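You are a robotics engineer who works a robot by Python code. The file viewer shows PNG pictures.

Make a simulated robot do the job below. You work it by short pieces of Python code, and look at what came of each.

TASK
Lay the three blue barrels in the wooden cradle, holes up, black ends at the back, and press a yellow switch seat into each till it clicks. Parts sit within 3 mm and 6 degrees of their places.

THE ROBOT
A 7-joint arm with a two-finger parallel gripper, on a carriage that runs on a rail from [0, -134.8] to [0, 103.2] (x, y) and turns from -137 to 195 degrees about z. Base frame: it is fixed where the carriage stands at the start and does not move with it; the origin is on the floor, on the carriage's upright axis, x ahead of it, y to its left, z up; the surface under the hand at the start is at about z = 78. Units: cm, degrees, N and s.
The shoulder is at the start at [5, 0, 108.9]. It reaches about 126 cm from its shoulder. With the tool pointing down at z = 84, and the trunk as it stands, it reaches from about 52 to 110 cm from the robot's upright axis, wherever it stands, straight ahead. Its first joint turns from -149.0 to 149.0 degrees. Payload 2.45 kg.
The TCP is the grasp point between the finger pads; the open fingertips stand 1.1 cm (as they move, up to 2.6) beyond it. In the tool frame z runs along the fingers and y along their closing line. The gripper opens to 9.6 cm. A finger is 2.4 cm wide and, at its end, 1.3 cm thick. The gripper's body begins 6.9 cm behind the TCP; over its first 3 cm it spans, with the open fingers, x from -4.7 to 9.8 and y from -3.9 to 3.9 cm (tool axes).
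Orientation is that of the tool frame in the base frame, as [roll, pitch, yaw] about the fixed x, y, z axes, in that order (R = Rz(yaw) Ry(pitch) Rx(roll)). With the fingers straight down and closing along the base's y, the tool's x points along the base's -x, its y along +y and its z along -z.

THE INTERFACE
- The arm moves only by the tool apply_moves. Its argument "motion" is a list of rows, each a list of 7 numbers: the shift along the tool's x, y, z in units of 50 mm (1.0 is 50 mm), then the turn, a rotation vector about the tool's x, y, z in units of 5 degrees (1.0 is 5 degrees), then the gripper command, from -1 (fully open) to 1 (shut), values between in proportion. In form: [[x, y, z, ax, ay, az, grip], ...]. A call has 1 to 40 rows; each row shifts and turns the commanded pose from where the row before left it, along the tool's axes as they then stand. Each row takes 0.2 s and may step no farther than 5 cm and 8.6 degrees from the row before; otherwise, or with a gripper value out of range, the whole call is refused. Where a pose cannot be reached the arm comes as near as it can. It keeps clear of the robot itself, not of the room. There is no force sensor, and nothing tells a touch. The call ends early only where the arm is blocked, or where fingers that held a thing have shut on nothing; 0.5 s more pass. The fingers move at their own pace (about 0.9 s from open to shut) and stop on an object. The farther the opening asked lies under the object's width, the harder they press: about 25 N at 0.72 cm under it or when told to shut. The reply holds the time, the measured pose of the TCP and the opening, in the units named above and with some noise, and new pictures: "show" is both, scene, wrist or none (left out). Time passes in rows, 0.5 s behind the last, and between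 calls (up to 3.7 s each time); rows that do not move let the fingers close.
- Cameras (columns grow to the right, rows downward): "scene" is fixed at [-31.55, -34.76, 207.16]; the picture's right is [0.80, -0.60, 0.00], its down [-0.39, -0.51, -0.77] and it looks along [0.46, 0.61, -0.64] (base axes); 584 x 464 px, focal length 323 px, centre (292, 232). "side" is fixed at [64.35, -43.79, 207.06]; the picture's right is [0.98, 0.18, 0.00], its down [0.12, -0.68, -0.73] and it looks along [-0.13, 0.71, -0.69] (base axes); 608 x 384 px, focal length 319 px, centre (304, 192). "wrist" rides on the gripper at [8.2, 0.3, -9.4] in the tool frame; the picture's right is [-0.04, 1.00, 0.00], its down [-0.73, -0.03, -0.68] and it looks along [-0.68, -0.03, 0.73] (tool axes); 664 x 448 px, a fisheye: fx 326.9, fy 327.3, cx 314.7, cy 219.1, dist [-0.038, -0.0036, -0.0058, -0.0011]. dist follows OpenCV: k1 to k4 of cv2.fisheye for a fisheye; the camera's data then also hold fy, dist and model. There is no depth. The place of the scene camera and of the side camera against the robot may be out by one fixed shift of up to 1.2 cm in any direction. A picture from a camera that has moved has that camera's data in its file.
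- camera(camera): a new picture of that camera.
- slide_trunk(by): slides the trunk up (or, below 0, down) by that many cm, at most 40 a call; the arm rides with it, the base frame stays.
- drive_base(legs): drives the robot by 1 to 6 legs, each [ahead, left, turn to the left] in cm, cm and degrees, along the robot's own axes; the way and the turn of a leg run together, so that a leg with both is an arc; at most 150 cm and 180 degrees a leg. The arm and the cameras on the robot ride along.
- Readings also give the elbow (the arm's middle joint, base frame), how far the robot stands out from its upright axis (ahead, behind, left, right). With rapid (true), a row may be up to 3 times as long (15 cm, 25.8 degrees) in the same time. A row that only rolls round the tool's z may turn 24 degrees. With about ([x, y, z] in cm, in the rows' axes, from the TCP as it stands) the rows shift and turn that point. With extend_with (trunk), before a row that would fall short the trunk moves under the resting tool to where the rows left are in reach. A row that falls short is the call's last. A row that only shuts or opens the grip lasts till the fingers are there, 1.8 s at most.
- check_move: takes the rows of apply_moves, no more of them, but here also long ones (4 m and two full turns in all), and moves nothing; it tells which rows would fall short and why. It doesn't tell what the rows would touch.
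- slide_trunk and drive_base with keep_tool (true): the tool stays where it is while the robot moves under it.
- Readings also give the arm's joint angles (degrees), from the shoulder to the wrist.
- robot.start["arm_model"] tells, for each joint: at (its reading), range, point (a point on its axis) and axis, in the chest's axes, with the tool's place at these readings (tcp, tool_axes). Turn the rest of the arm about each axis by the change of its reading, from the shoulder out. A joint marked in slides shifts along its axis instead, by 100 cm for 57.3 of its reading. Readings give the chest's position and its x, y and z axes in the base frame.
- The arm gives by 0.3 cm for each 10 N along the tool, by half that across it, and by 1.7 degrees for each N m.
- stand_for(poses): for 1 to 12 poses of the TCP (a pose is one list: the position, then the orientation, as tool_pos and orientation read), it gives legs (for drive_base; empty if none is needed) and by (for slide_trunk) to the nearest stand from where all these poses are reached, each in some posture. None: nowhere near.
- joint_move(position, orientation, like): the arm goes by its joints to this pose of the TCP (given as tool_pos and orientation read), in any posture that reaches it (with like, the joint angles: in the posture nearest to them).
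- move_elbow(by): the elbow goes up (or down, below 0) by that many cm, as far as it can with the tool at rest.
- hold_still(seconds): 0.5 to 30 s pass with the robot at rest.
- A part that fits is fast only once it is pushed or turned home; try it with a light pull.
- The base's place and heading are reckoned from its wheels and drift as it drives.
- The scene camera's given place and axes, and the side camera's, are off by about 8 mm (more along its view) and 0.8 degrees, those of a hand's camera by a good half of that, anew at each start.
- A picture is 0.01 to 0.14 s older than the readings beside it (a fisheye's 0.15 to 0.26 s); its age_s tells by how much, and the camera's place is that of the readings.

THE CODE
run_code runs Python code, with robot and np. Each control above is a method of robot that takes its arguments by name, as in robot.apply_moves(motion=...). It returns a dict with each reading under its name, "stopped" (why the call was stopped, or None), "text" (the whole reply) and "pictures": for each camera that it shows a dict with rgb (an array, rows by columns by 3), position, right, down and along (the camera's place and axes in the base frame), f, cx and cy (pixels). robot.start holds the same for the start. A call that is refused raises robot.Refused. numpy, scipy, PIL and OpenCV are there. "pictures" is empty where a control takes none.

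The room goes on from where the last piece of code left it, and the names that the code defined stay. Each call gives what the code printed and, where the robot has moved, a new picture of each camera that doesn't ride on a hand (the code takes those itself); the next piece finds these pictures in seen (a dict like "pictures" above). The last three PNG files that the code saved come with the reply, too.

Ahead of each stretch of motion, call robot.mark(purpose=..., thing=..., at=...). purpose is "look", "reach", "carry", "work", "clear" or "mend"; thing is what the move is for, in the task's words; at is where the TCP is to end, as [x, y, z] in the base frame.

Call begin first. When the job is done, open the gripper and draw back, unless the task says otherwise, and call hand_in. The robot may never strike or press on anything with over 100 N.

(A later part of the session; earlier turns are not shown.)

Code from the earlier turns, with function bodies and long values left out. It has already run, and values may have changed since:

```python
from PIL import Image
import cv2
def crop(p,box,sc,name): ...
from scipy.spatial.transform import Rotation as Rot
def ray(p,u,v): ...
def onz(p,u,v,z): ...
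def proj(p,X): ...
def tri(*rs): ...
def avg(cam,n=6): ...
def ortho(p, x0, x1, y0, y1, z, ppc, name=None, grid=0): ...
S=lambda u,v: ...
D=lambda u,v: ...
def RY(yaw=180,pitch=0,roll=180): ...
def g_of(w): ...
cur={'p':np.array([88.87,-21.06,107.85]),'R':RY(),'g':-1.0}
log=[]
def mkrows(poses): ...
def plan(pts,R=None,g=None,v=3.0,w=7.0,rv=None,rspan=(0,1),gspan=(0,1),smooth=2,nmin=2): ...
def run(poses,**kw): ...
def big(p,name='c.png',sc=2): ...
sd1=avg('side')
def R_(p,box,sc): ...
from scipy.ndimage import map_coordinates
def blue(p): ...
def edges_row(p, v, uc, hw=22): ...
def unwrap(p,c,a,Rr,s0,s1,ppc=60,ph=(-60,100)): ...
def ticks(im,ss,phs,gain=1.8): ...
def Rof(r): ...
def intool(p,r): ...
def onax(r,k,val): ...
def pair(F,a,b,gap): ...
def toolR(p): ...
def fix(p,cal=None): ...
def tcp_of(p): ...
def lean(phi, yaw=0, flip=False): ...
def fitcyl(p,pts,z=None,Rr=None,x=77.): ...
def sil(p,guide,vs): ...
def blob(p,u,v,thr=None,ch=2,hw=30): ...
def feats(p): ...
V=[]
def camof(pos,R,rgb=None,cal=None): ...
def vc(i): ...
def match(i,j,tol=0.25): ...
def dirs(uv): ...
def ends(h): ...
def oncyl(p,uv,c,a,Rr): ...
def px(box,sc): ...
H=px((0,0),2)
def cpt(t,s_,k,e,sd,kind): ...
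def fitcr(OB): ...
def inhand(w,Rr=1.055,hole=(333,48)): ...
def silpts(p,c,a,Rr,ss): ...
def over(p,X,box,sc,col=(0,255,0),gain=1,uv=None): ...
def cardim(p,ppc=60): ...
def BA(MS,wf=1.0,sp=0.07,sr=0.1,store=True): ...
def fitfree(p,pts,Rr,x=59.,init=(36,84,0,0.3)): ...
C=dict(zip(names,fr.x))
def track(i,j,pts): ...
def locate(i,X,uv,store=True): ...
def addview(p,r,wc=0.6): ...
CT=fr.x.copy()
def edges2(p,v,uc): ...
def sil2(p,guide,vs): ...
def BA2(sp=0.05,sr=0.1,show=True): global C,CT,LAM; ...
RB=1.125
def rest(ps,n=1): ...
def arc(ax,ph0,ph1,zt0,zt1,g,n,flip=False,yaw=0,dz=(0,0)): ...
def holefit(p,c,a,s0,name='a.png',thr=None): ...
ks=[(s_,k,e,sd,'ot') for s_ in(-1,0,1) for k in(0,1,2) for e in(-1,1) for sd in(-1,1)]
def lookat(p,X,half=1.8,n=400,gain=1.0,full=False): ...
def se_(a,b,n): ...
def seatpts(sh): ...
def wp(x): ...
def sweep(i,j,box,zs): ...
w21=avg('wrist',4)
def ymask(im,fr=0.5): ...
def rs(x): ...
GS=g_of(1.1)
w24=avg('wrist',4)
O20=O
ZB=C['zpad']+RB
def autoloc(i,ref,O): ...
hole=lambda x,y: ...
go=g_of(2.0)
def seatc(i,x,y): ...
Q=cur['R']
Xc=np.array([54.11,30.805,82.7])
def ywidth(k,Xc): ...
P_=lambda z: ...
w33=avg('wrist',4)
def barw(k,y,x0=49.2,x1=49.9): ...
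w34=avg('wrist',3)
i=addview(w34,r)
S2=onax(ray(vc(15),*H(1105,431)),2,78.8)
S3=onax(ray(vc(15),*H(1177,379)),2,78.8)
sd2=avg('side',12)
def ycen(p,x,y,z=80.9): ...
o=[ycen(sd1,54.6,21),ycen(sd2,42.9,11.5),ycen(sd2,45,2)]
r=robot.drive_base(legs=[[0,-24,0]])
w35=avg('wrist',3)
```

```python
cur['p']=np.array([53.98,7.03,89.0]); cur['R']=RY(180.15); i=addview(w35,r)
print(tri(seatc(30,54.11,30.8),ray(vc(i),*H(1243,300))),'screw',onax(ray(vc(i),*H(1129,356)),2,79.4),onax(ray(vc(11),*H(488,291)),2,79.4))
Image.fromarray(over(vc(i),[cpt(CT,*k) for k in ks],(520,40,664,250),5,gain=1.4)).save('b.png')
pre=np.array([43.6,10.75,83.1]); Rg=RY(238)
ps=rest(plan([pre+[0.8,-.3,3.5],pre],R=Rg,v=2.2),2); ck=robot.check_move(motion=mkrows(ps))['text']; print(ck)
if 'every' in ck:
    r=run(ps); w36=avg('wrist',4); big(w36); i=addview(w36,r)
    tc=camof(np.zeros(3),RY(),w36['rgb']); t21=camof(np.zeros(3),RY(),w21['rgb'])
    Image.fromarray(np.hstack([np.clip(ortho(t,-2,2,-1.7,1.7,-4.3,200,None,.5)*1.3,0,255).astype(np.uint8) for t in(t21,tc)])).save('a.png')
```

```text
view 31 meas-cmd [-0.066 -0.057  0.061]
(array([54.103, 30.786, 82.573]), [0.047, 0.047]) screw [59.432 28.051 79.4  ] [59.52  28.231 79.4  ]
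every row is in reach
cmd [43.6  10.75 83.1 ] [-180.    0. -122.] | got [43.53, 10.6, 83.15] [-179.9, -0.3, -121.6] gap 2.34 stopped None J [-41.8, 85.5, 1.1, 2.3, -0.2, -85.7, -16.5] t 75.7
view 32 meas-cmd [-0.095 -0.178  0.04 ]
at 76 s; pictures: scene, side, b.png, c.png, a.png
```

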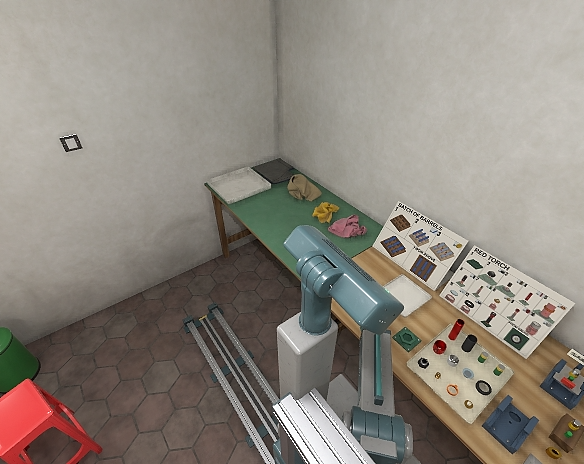

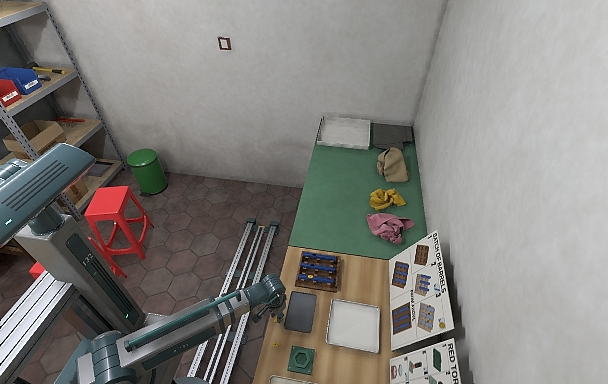

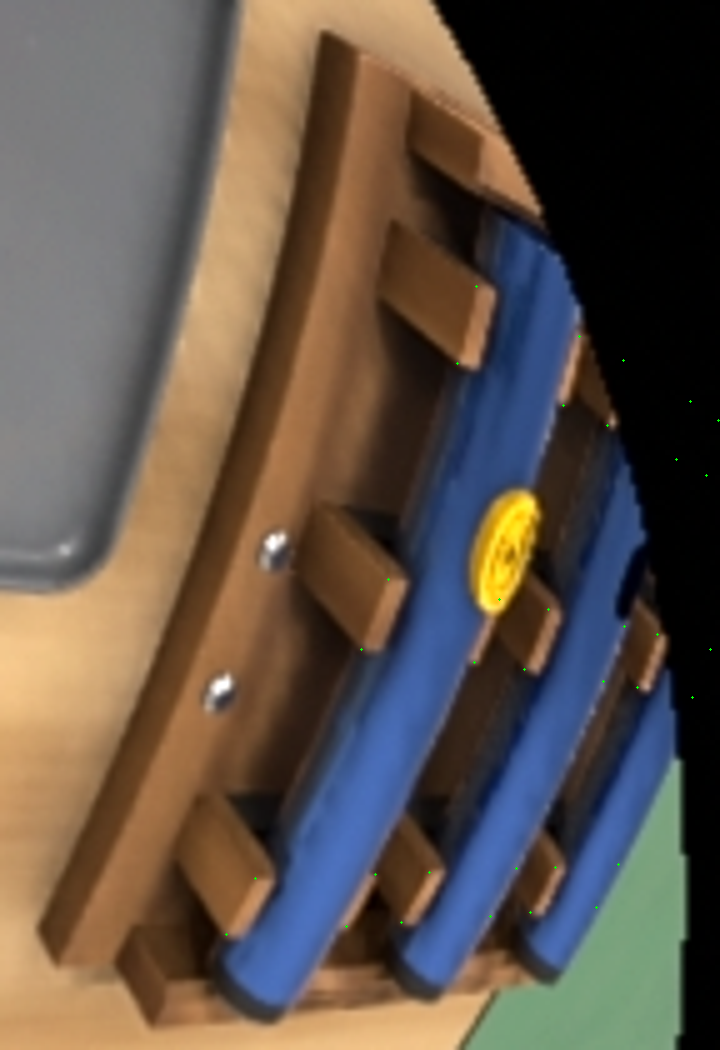

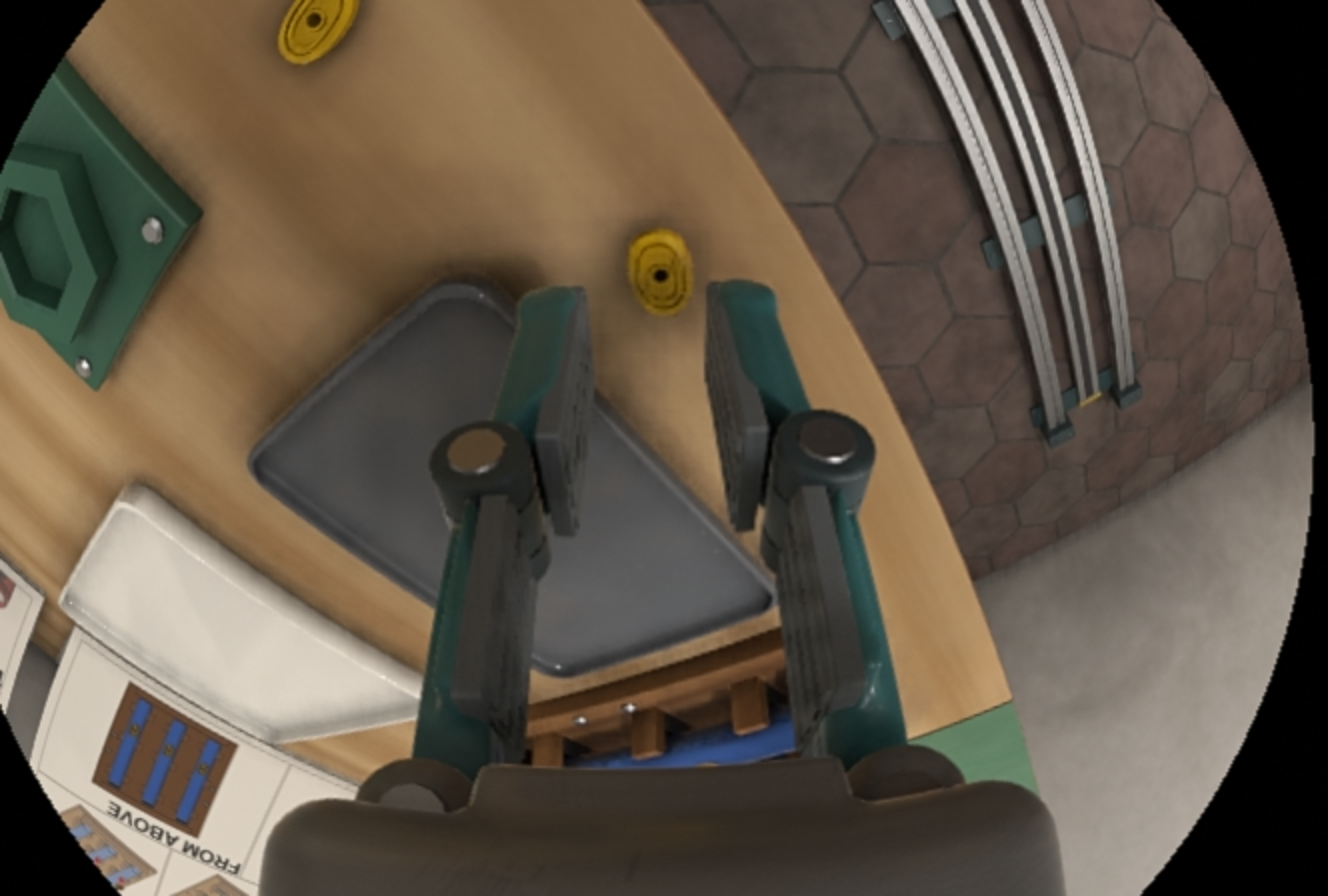

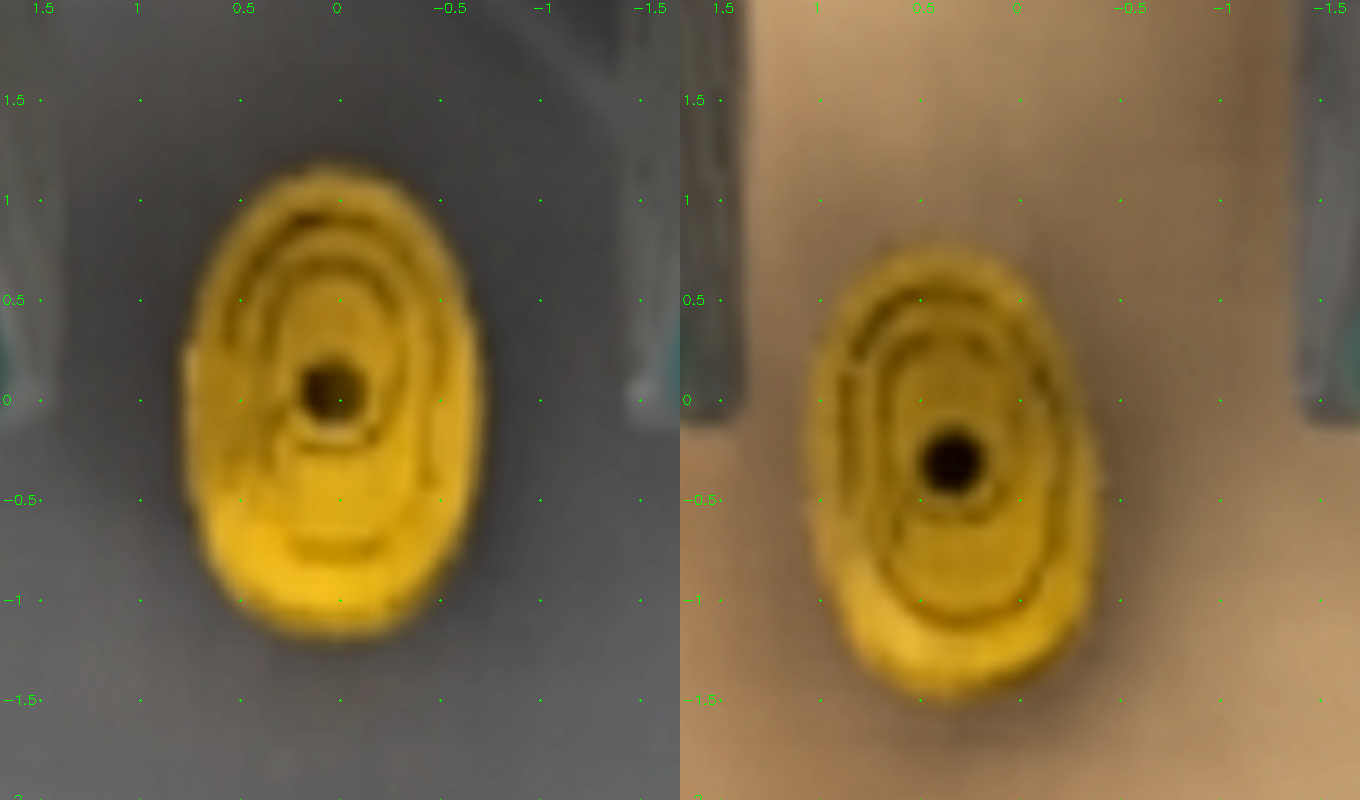

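```python
Pd=px((520,40),5); p=vc(31)
for a,b in(((58,966),(40,930)),((358,52),(323,30))):
    t=onax(ray(p,*Pd(*a)),2,C['zp']); print(t,onax(ray(p,*Pd(*b)),1,t[1]))
p=vc(17); t=onax(ray(p,*H(1050,282)),2,C['zp']); print(t,onax(ray(p,*H(1034,261)),1,t[1]))
def seatpose(t,z,x0,y0,yaw0=0):
    def prep(im):
        g=im[...,0].astype(np.float32); return cv2.GaussianBlur(g,(0,0),1.5)/cv2.GaussianBlur(g,(0,0),8)-1
    I=prep(ortho(t,x0-2,x0+2,y0-2,y0+2,z,100)); ring=se_(.85,.5,2.6); ring=ring[np.argsort(np.arctan2(ring[:,1],ring[:,0]))]
    def sc(v):
        c,s_=np.cos(np.radians(v[2])),np.sin(np.radians(v[2])); P=ring*[v[3],v[4]]@np.array([[c,s_],[-s_,c]])+v[:2]
        return map_coordinates(I,[(2-P[:,0])*100,(2-P[:,1])*100],order=1).mean()
    from scipy.optimize import minimize
    b=min((minimize(sc,[dx,dy,yaw0+a,1,1],method='Nelder-Mead',options={'initial_simplex':np.array([dx,dy,yaw0+a,1,1])+np.vstack([np.zeros(5),np.diag([.03,.03,2,.03,.03])])}) for a in(-6,0,6) for dx in(-.03,.03) for dy in(-.03,.03)),key=lambda f:f.fun)
    return np.r_[b.x[:2]+[x0,y0],b.x[2:],b.fun]
print(seatpose(t21,-4.3,.04,.04)); sp2=seatpose(tc,-4.3,-.31,.34,5); print(sp2)
c3_=onax(ray(vc(32),*H(314,19)),2,78.82); print(c3_,seatpose(vc(32),78.82,c3_[0],c3_[1],8))
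Image.fromarray(ortho(vc(32),43.5,48,-1,3.5,78.82,150,None,1)).save('a.png')
```

```text
[66.306 27.224 79.211] [66.25  27.224 78.255]
[47.577 27.186 79.211] [47.54  27.186 78.288]
[47.935 27.213 79.211] [47.865 27.213 78.186]
[ 0.065  0.04  -1.196  0.979  1.001 -0.059]
[-0.278  0.338  8.726  0.954  0.994 -0.09 ]
code69:8: RuntimeWarning: invalid value encountered in divide
  g=im[...,0].astype(np.float32); return cv2.GaussianBlur(g,(0,0),1.5)/cv2.GaussianBlur(g,(0,0),8)-1
[45.262  1.02  78.82 ] [45.239  0.992 14.756  1.074  0.984 -0.447]
at 76 s; pictures: a.png
```

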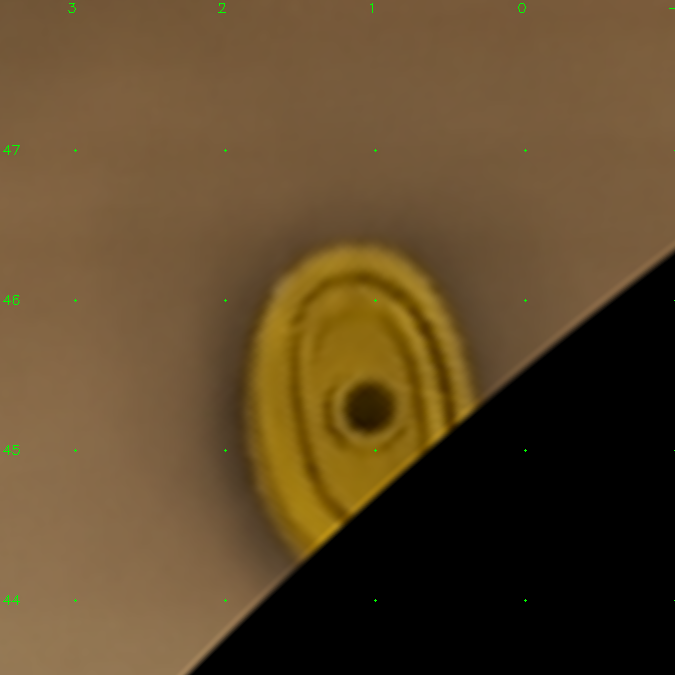

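```python
tg=cur['p']+Rot.from_euler('z',58,degrees=True).apply([-0.35,0.34,0]); tg[2]=80.9; Rg=RY(244.3)
robot.mark(purpose='reach',thing='yellow switch seat',at=list(map(float,tg)))
r=run(rest(plan([tg+[0,0,1.1],tg],R=Rg,v=1.0,rspan=(0,.6)),2))
w37=avg('wrist',4); i=addview(w37,r)
def ih(w): return np.clip(ortho(camof(np.zeros(3),RY(),w['rgb']),-1.8,1.8,-1.5,1.5,-2.0,200,None,.5)*1.6,0,255).astype(np.uint8)
Image.fromarray(np.hstack([ih(w24),ih(w37)])).save('a.png')
```

```text
cmd [43.126 10.633 80.9  ] [ 180.     0.  -115.7] | got [43.09, 10.42, 80.97] [-179.8, -0.3, -115.6] gap 2.34 stopped None J [-42.0, 83.0, 1.1, 2.2, -0.2, -83.2, -22.2] t 77.2
view 33 meas-cmd [-0.015 -0.143  0.032]
at 77 s; pictures: scene, side, a.png
```

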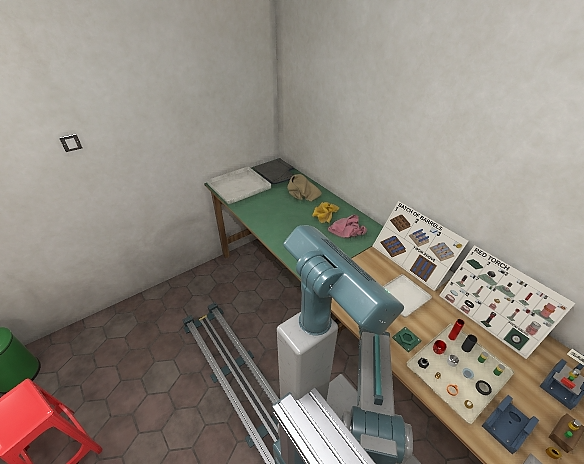

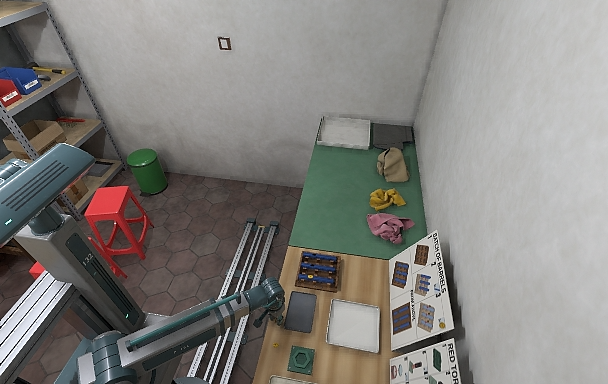

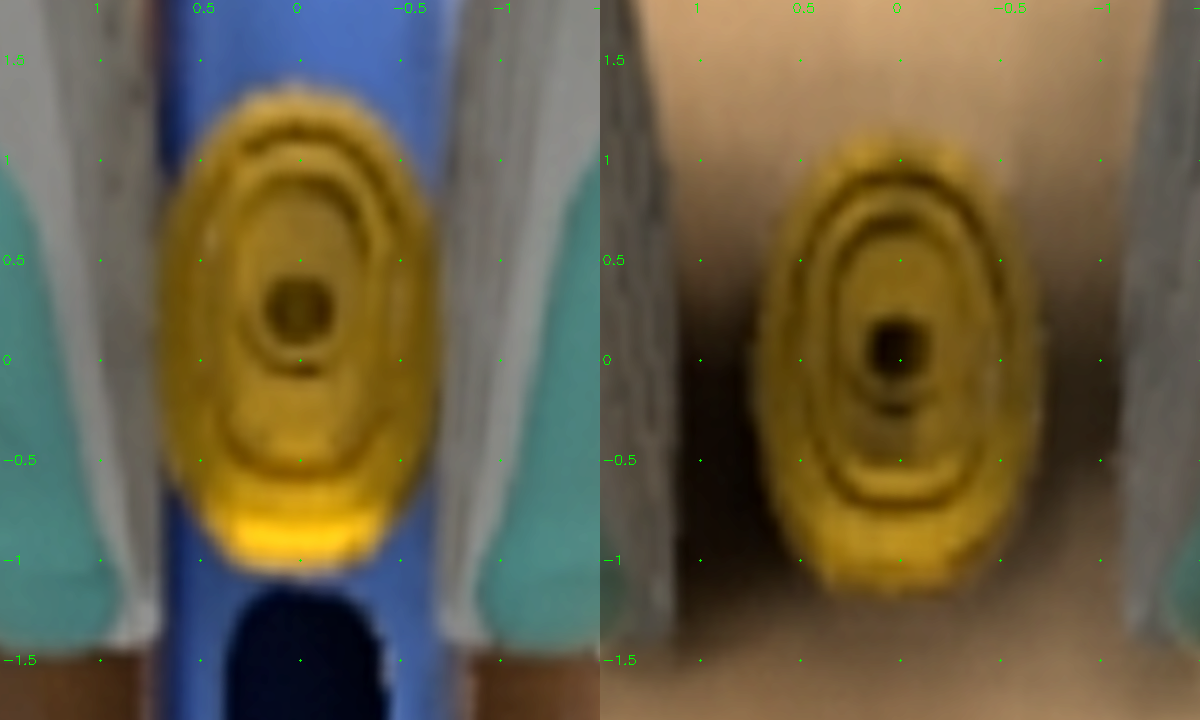

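```python
r=run([(tg,Rg,GS)])
def hoverlook(r,yk):
    w=avg('wrist',4); i=addview(w,r,0.2); V[i]['p']=V[i]['p']+[0.05,0.15,0]; autoloc(i,20,O20); V[i]['p']=V[i]['pb']; autoloc(i,20,O20); p=vc(i)
    (y,yaw,Rr),e=fitcyl(p,sil2(w,[(307,30),(309,135)],range(30,108,2)),ZB,x=54.2); print('barrel',y,yaw,Rr,e)
    s_,ph=holefit(p,np.array([54.2,y,ZB]),[1,0,0.],-.1,'b.png',thr=70)
    Image.fromarray(np.hstack([ih(w24),ih(w)])).save('a.png'); big(w); return w,i,np.array([54.2+s_,y+RB*np.sin(np.radians(ph))]),ph
if 1.35<r['finger_gap']<1.6:
    hv=np.array([54.6,36.85,87.5])
    robot.mark(purpose='carry',thing='yellow switch seat',at=[54.05,36.83,84.85])
    r=run(rest(plan([tg+[0,0,6.5],hv],R=RY(179.8),v=3,rspan=(.12,.9)),3))
    w38,i,h2,ph2=hoverlook(r,36.84); print(h2)
```

```text
cmd [43.126 10.633 80.9  ] [-180.     0.  -115.7] | got [43.09, 10.42, 80.97] [-179.8, -0.3, -115.6] gap 1.45 stopped None J [-42.0, 83.0, 1.1, 2.2, -0.2, -83.2, -22.2] t 78.3
cmd [54.6  36.85 87.5 ] [180.    0.  179.8] | got [54.46, 36.71, 87.53] [179.9, 0.1, -179.8] gap 1.45 stopped None J [-50.8, 90.2, 8.7, 9.7, -0.1, -90.0, 50.7] t 81.6
view 34 meas-cmd [-0.151 -0.08  -0.029]
10 pts
located [54.4   36.828 87.412] minus cmd [-0.2   -0.022 -0.088] [ 179.892    0.109 -179.924] px 0.25051571420249275
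10 pts
located [54.401 36.835 87.388] minus cmd [-0.199 -0.015 -0.112] [ 179.923    0.059 -179.839] px 0.32962804061287443
barrel 36.83463864069353 0.2650142748783709 1.0653898287321144 0.008628974163064618
hole s -0.14 len 1.78 | phi -27.2..28.2 mid 0.5 centroid 0.3
[54.063 36.844]
at 82 s; pictures: scene, side, b.png, a.png, c.png
```

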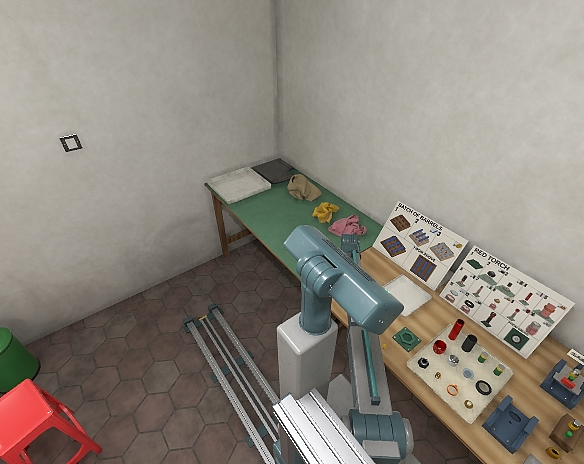

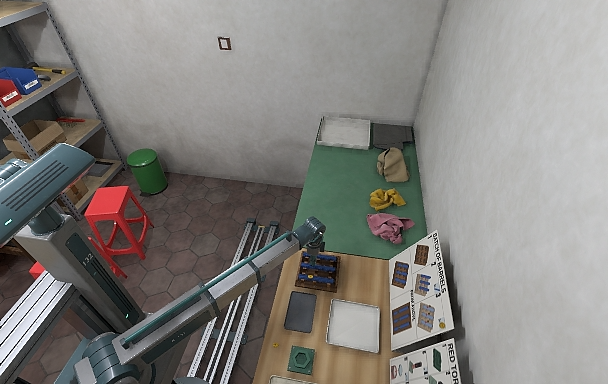

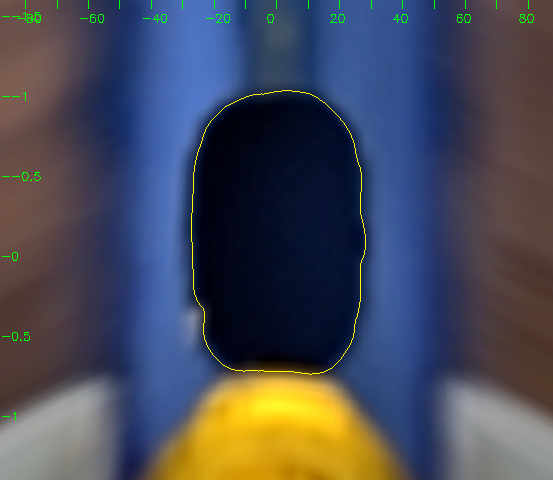

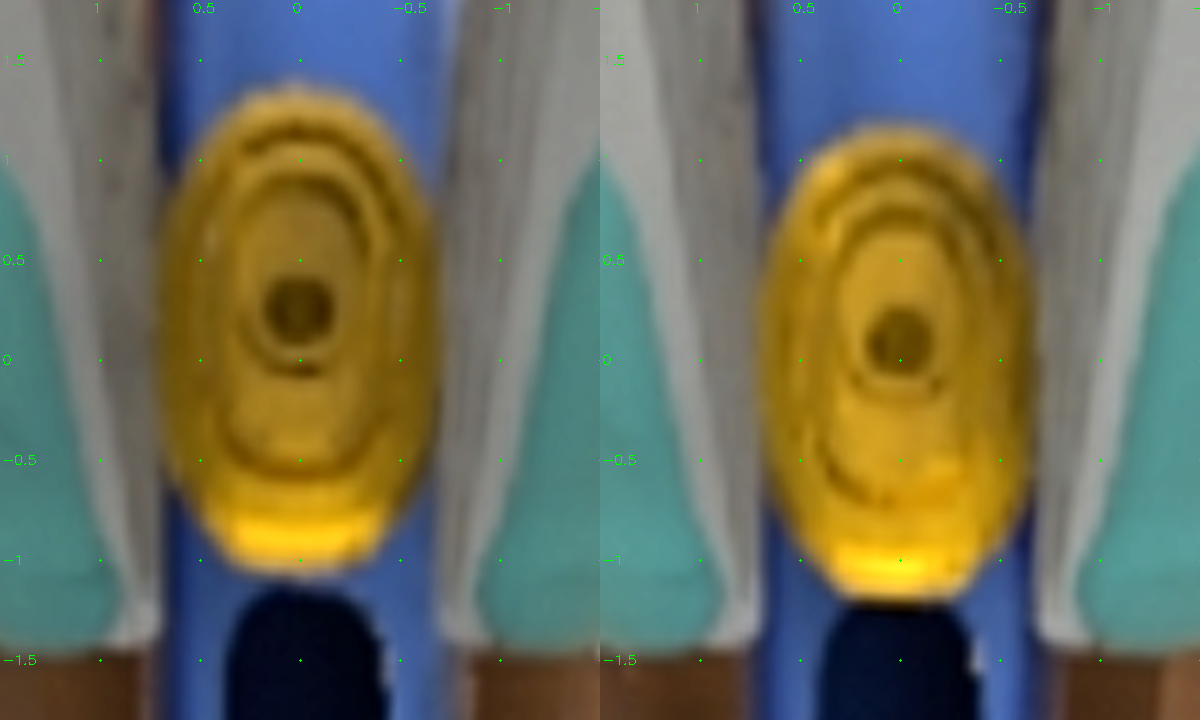

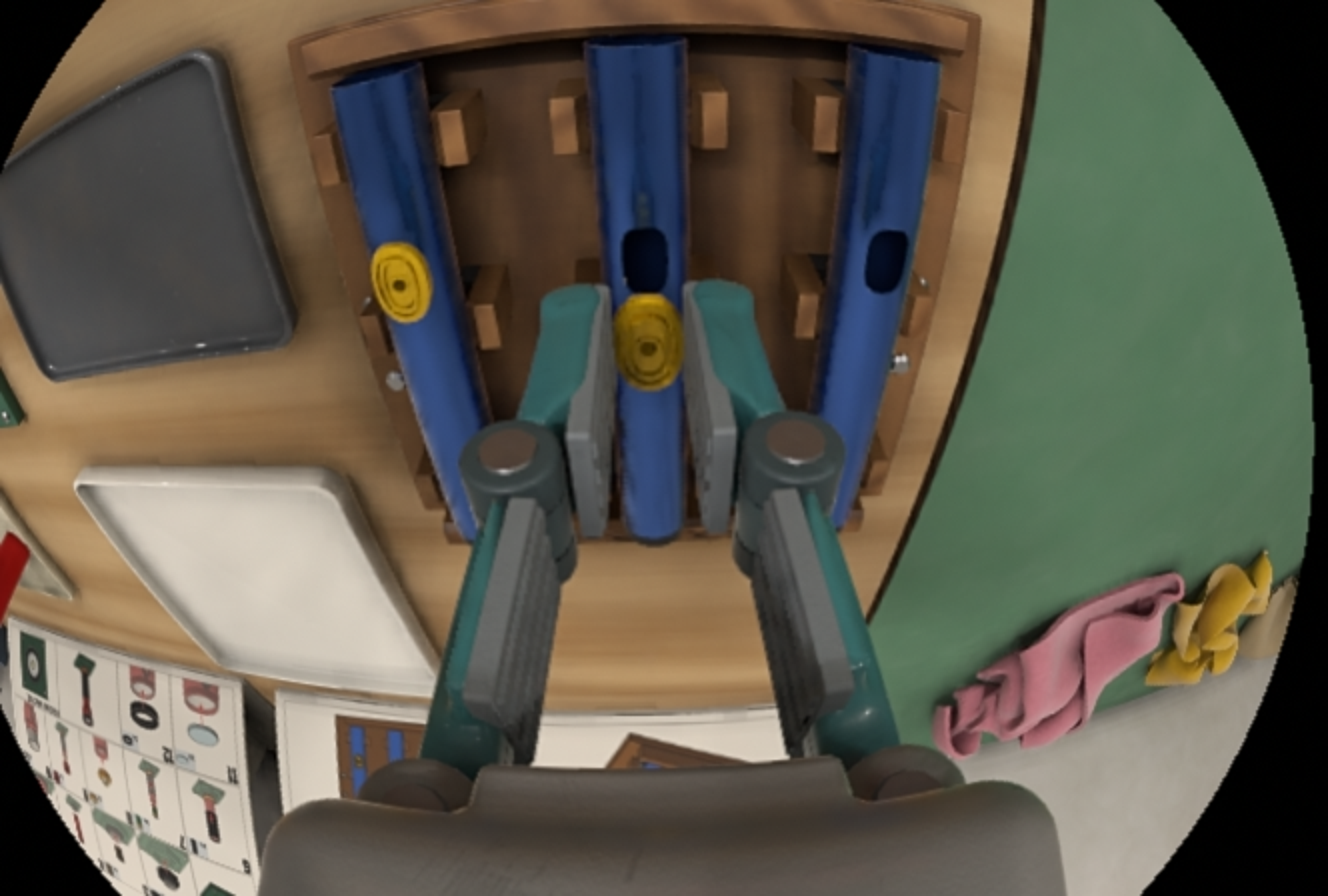

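```python
O34=[(H(313,138),(-1,0,-1,-1,'ot')),(H(321,187),(-1,0,1,-1,'ot')),(H(461,106),(-1,0,-1,1,'ot')),(H(469,164),(-1,0,1,1,'ot')),(H(549,98),(0,0,-1,-1,'ot')),(H(554,155),(0,0,1,-1,'ot')),(H(729,92),(0,0,-1,1,'ot')),(H(728,148),(0,0,1,1,'ot')),(H(817,95),(1,0,-1,-1,'ot')),(H(813,151),(1,0,1,-1,'ot')),(H(967,111),(1,0,-1,1,'ot')),(H(961,162),(1,0,1,1,'ot')),(H(493,304),(-1,1,-1,1,'ot')),(H(502,347),(-1,1,1,1,'ot')),(H(801,295),(1,1,-1,-1,'ot')),(H(795,338),(1,1,1,-1,'ot')),(H(358,316),(-1,1,-1,-1,'ot'))]
Q=RY(178.4); q=np.array([54.19,36.84,85.4])
r=run(rest(plan([q],R=Q,v=1.1),3))
def chk(r,hx,hy,sx,ref,wc=0.3):
    w=avg('wrist',4); i=addview(w,r,wc); V[i]['p']=V[i]['p']+[-0.05,0.08,0]; autoloc(i,34,O34)
    print('seat',V[i]['pb']+(V[i]['Rb']*RY().inv()).apply([sx,0,-2.7]),'top',onax(seatc(i,hx,hy),0,hx))
    Image.fromarray(np.hstack([over(vc(ref),hole(54.11,30.805),(285,115,365,205),9,gain=1.6),over(vc(i),hole(hx,hy),(285,115,365,205),9,gain=1.6)])).save('a.png'); return i
i=chk(r,54.07,36.84,.09,21)
```

```text
cmd [54.19 36.84 85.4 ] [180.    0.  178.4] | got [53.93, 36.74, 85.34] [-179.8, 0.1, 178.8] gap 1.45 stopped None J [-51.0, 88.7, 8.7, 9.7, -0.1, -88.8, 52.3] t 82.9
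view 35 meas-cmd [-0.141 -0.06  -0.08 ]
13 pts
located [54.023 36.85  85.411] minus cmd [-0.167  0.01   0.011] [-179.821    0.002  178.751] px 0.4253267203717926
seat [54.113 36.84  82.711] top [54.07  36.841 83.467]
at 83 s; pictures: scene, side, a.png
```

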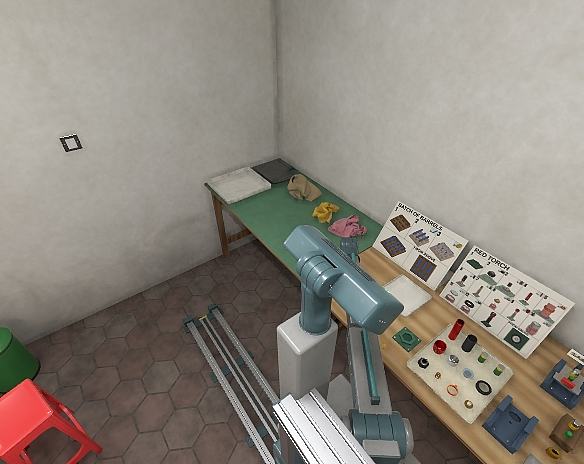

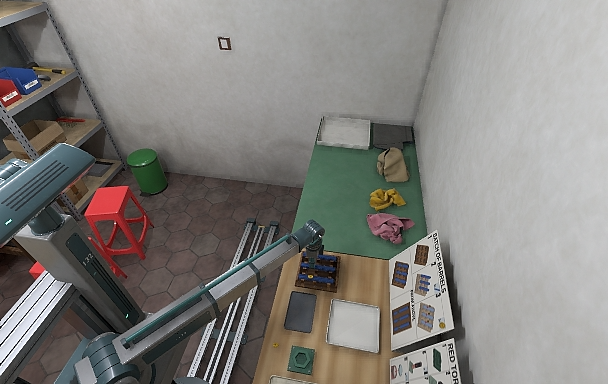

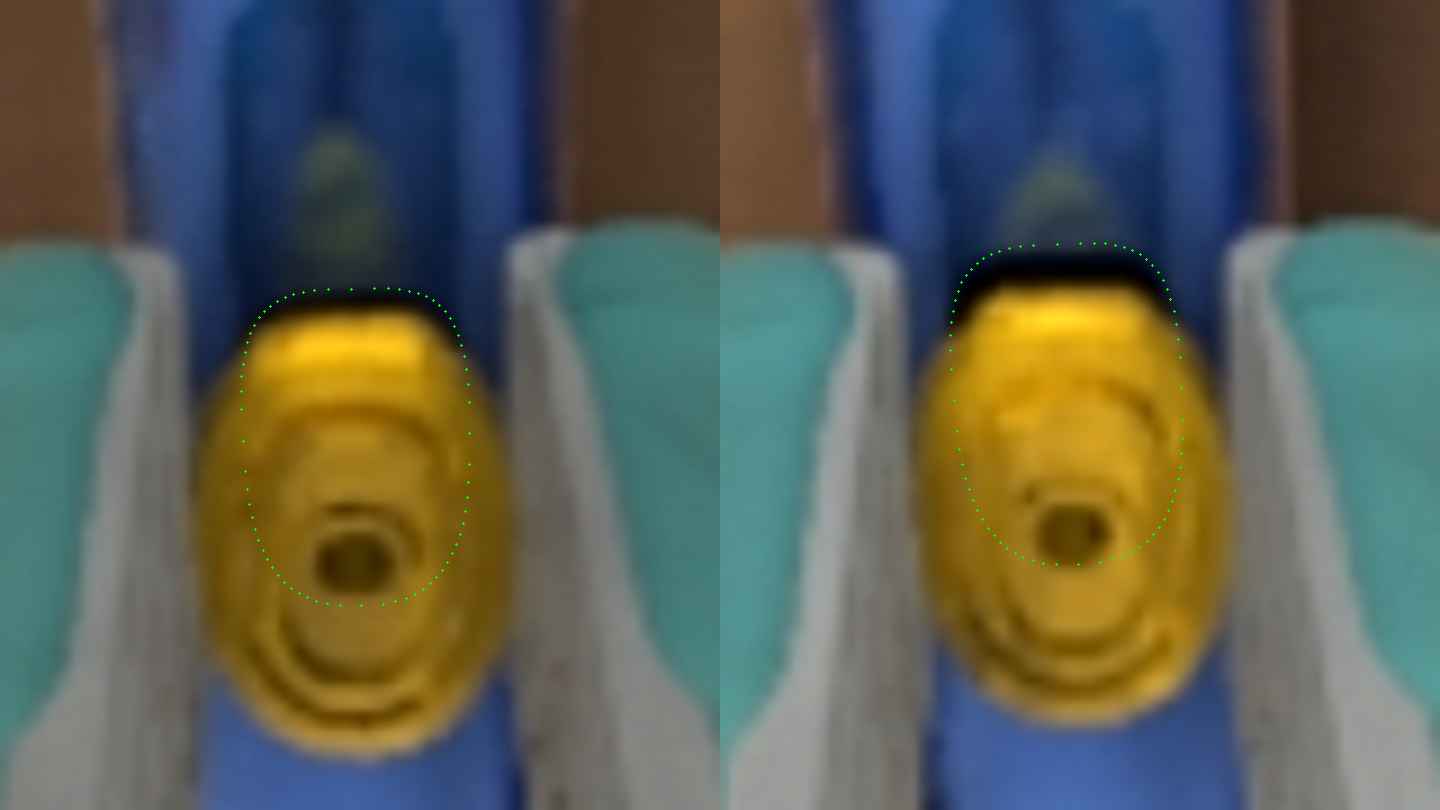

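```python
q=np.array([54.17,36.84,84.82])
r=run([(q+[0,0,.35],Q,GS),(q+[0,0,.13],Q,GS),(q,Q,GS),(q,Q,GS),(q,Q,go),(q+[0,0,.5],Q,go)]+rest([(np.array([54.24,36.84,85.9]),RY(179.7),go)],1))
w39=avg('wrist',4); i=addview(w39,r,.2); V[i]['p']=V[i]['p']+[-0.05,0.08,-.1]; autoloc(i,34,O34); print(onax(seatc(i,54.07,36.84),0,54.07))
X2=np.array([54.07,36.84,82.7])
Image.fromarray(np.hstack([lookat(vc(24),Xc,n=700,gain=1.6),lookat(vc(i),X2,n=700,gain=1.6)])).save('a.png')
```

```text
cmd [54.24 36.84 85.9 ] [180.    0.  179.7] | got [54.1, 36.73, 85.9] [-179.9, 0.0, 179.8] gap 2.0 stopped None J [-50.9, 89.0, 8.6, 9.7, -0.1, -89.1, 51.2] t 85.0
view 36 meas-cmd [-0.08   0.001 -0.024]
13 pts
located [54.052 36.785 85.668] minus cmd [-0.188 -0.055 -0.232] [-179.893    0.006  179.584] px 0.3885666838586985
[54.07  36.835 83.168]
at 85 s; pictures: scene, side, a.png
```

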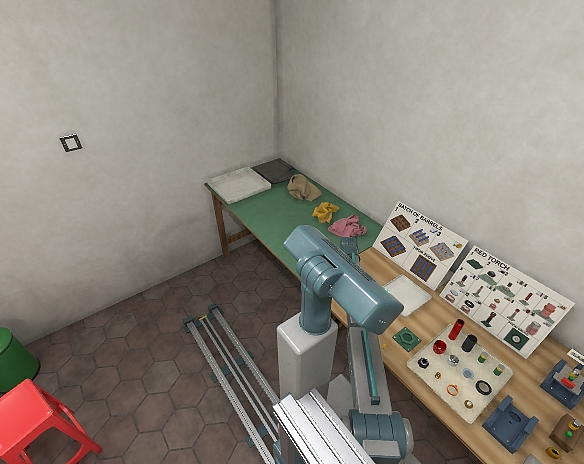

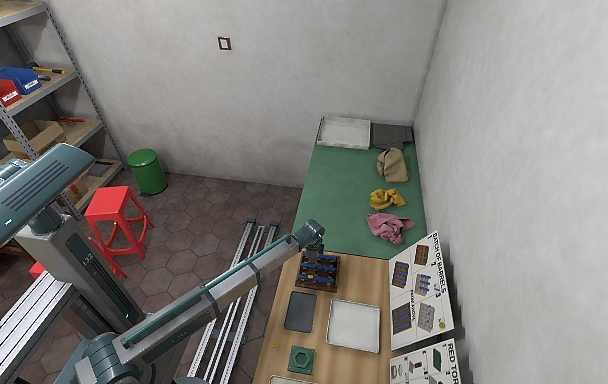

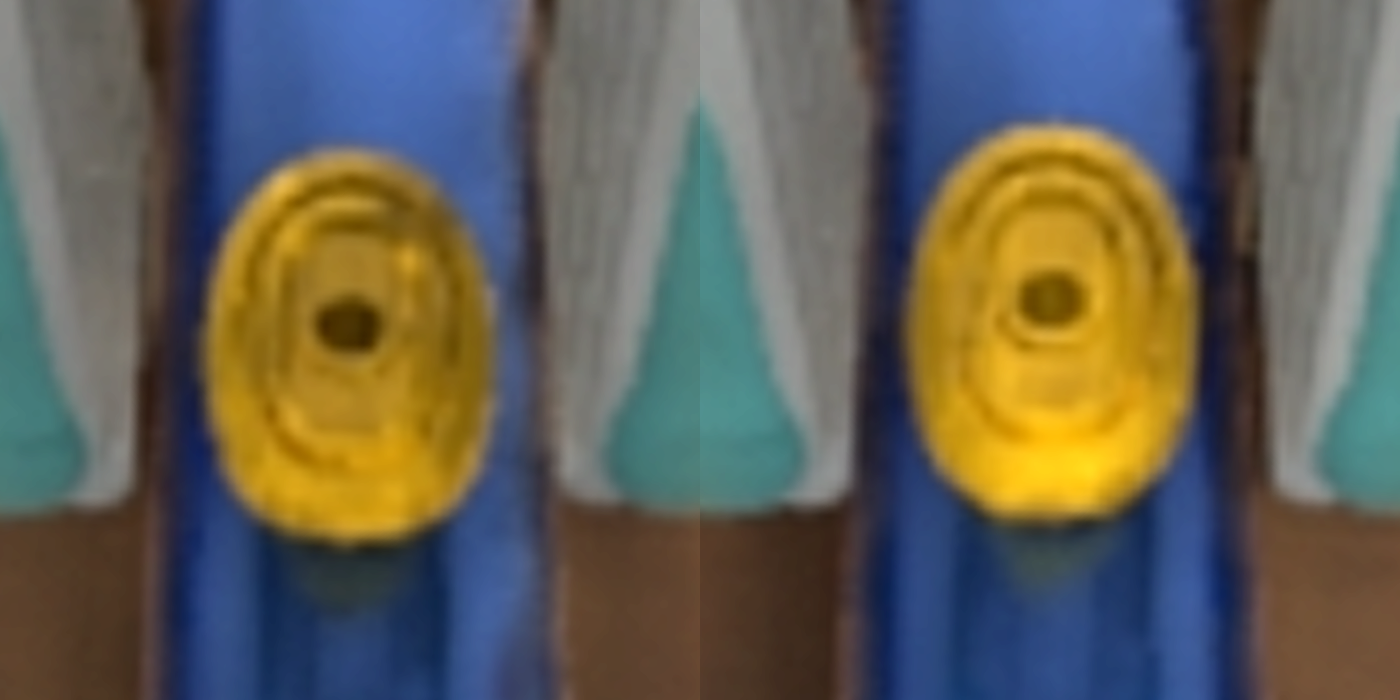

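```python
Q=cur['R']; P_=lambda z:np.array([54.22,36.85,z])
robot.mark(purpose='work',thing='yellow switch seat',at=[54.1,36.84,85.05])
r=run([(P_(86.05),Q,go),(P_(86.05),Q,1.0)]+[(P_(z),Q,1.0) for z in(85.7,85.4,85.1,85.1,85.1)])
w40=avg('wrist',4); i=addview(w40,r,0); V[i]['p']=V[i]['p']+[-0.03,0.08,0]; autoloc(i,34,O34)
Image.fromarray(np.hstack([lookat(vc(25),Xc,n=600,gain=1.6),lookat(vc(i),X2,n=600,gain=1.6)])).save('a.png')
```

```text
cmd [54.22 36.85 85.1 ] [180.    0.  179.7] | got [54.07, 36.72, 85.45] [-179.9, 0.1, 179.9] gap 0.02 stopped None J [-50.9, 88.6, 8.7, 9.7, -0.1, -88.7, 51.2] t 86.9
view 37 meas-cmd [-0.186 -0.147  0.325]
13 pts
located [54.061 36.807 85.43 ] minus cmd [-0.159 -0.043  0.33 ] [179.954  -0.001 179.851] px 0.3625807545140276
at 87 s; pictures: scene, side, a.png
```

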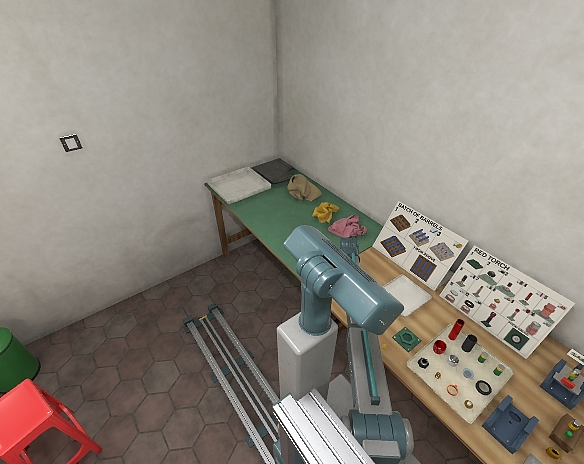

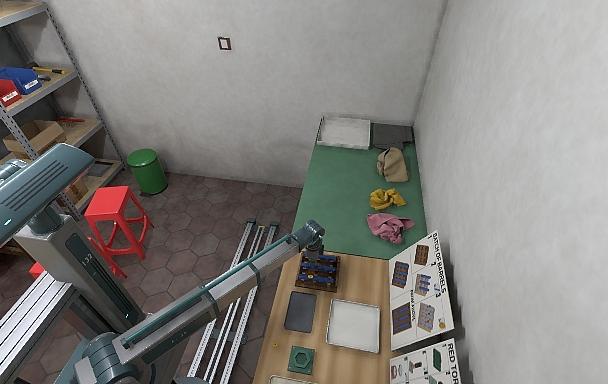

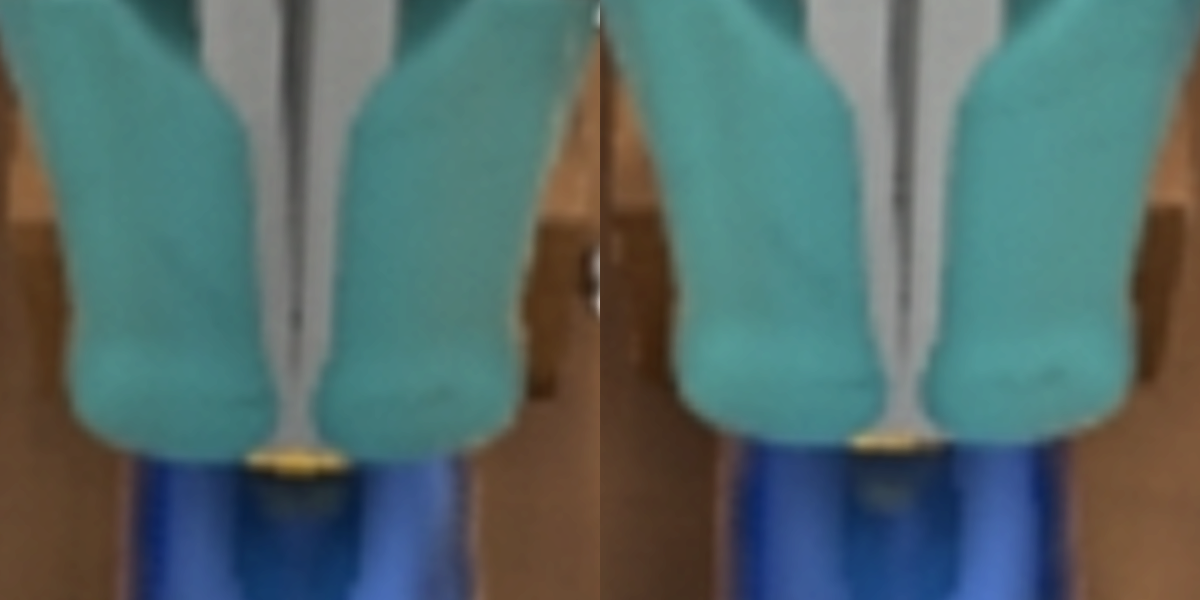

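```python
r=run([(P_(z),Q,1.0) for z in(84.7,84.35,84.0,83.7,83.7,83.7)])
w41=avg('wrist',3); i=addview(w41,r,0); V[i]['p']=V[i]['p']+[-0.03,0.08,0]; autoloc(i,34,O34); ia=i
r=run(rest([(P_(84.5),Q,1.0),(P_(85.1),Q,1.0),(P_(85.7),Q,1.0),(P_(85.7),Q,go)],1))
w42=avg('wrist',4); i=addview(w42,r,.2); V[i]['p']=V[i]['p']+[-0.05,0.08,0]; autoloc(i,34,O34); print(onax(seatc(i,54.07,36.84),0,54.07))
Image.fromarray(np.hstack([lookat(vc(28),Xc,n=520,gain=1.6),lookat(vc(i),X2,n=520,gain=1.6),lookat(vc(ia),X2,n=520,gain=1.6)])).save('a.png')
```

```text
cmd [54.22 36.85 83.7 ] [180.    0.  179.7] | got [54.07, 36.75, 85.02] [180.0, 0.2, 179.9] gap 0.02 stopped None J [-51.0, 88.3, 8.7, 9.7, -0.1, -88.2, 51.2] t 88.3
view 38 meas-cmd [-0.176 -0.073  1.401]
13 pts
located [54.01  36.82  85.082] minus cmd [-0.21  -0.03   1.382] [179.854   0.183 179.814] px 0.34467959549635907
cmd [54.22 36.85 85.7 ] [180.    0.  179.7] | got [54.12, 36.79, 85.61] [-179.9, -0.1, 179.9] gap 2.02 stopped None J [-50.9, 88.8, 8.7, 9.7, 0.0, -89.0, 51.1] t 90.0
view 39 meas-cmd [-0.114  0.029 -0.096]
13 pts
located [54.175 36.818 85.659] minus cmd [-0.045 -0.032 -0.041] [-179.986   -0.172  179.827] px 0.4472563085868729
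[54.07  36.832 82.73 ]
at 90 s; pictures: scene, side, a.png
```

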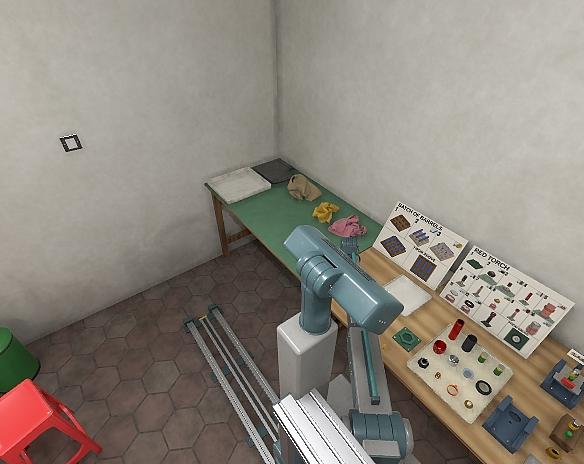

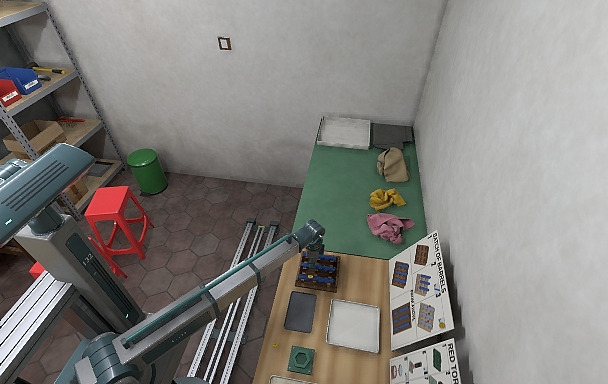

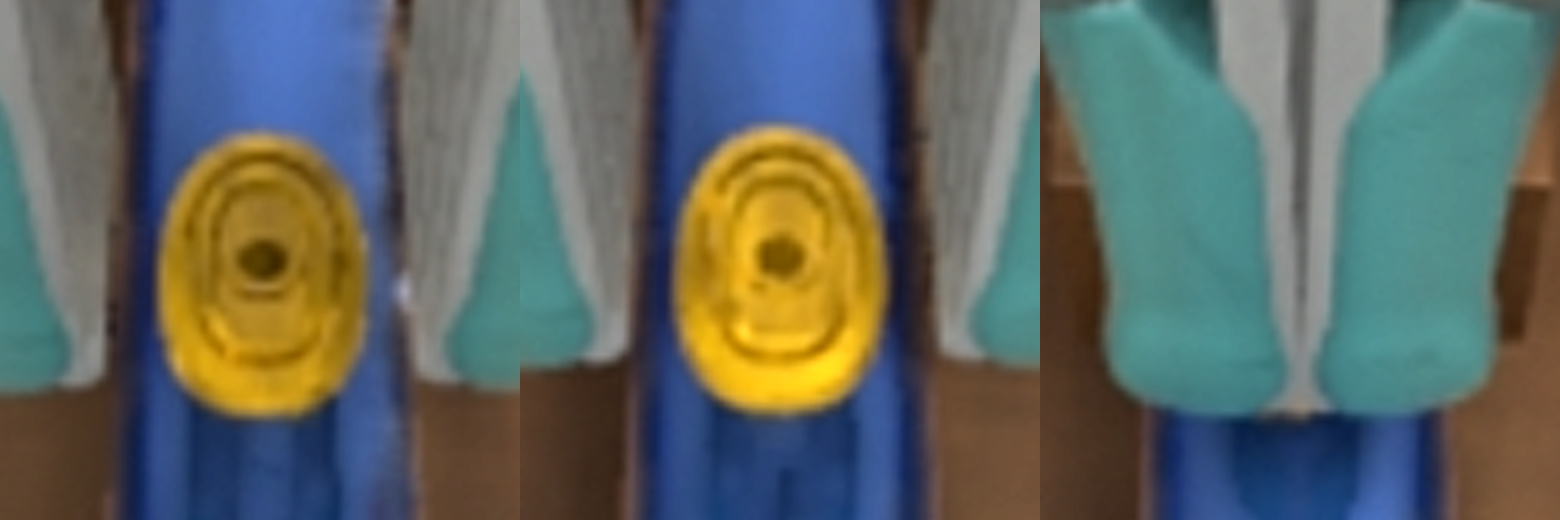

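```python
def pull(P_,Q,hx,hy,ref):
    run([(P_(85.1),Q,go),(P_(84.73),Q,go),(P_(84.73),Q,go),(P_(84.73),Q,GS)]+rest([(P_(84.88),Q,GS),(P_(85.03),Q,GS)],2))
    w=avg('wrist',4); i=addview(w,log[-1],.2); V[i]['p']=V[i]['p']+[-0.05,0.08,0]; autoloc(i,34,O34)
    print('top',onax(seatc(i,hx,hy),0,hx),'barrel width',[barw(k,hy) for k in(ref,i)])
    Image.fromarray(np.hstack([np.clip(ortho(vc(k),48,68,hy-2.5,hy+2.5,82.44,55,None,1)*1.5,0,255).astype(np.uint8) for k in(ref,i)])).save('a.png')
pull(P_,Q,54.07,36.84,39)
```

```text
cmd [54.22 36.85 85.03] [180.    0.  179.7] | got [54.19, 36.72, 85.03] [-179.9, -0.1, 179.9] gap 1.46 stopped None J [-50.9, 88.3, 8.7, 9.7, 0.1, -88.5, 51.1] t 92.3
view 40 meas-cmd [-0.064  0.012 -0.066]
13 pts
located [54.104 36.883 84.935] minus cmd [-0.116  0.033 -0.095] [-179.93    -0.182  179.834] px 0.37902468733969386
top [54.07  36.875 82.993] barrel width [np.float64(2.145), np.float64(2.2)]
at 92 s; pictures: scene, side, a.png
```

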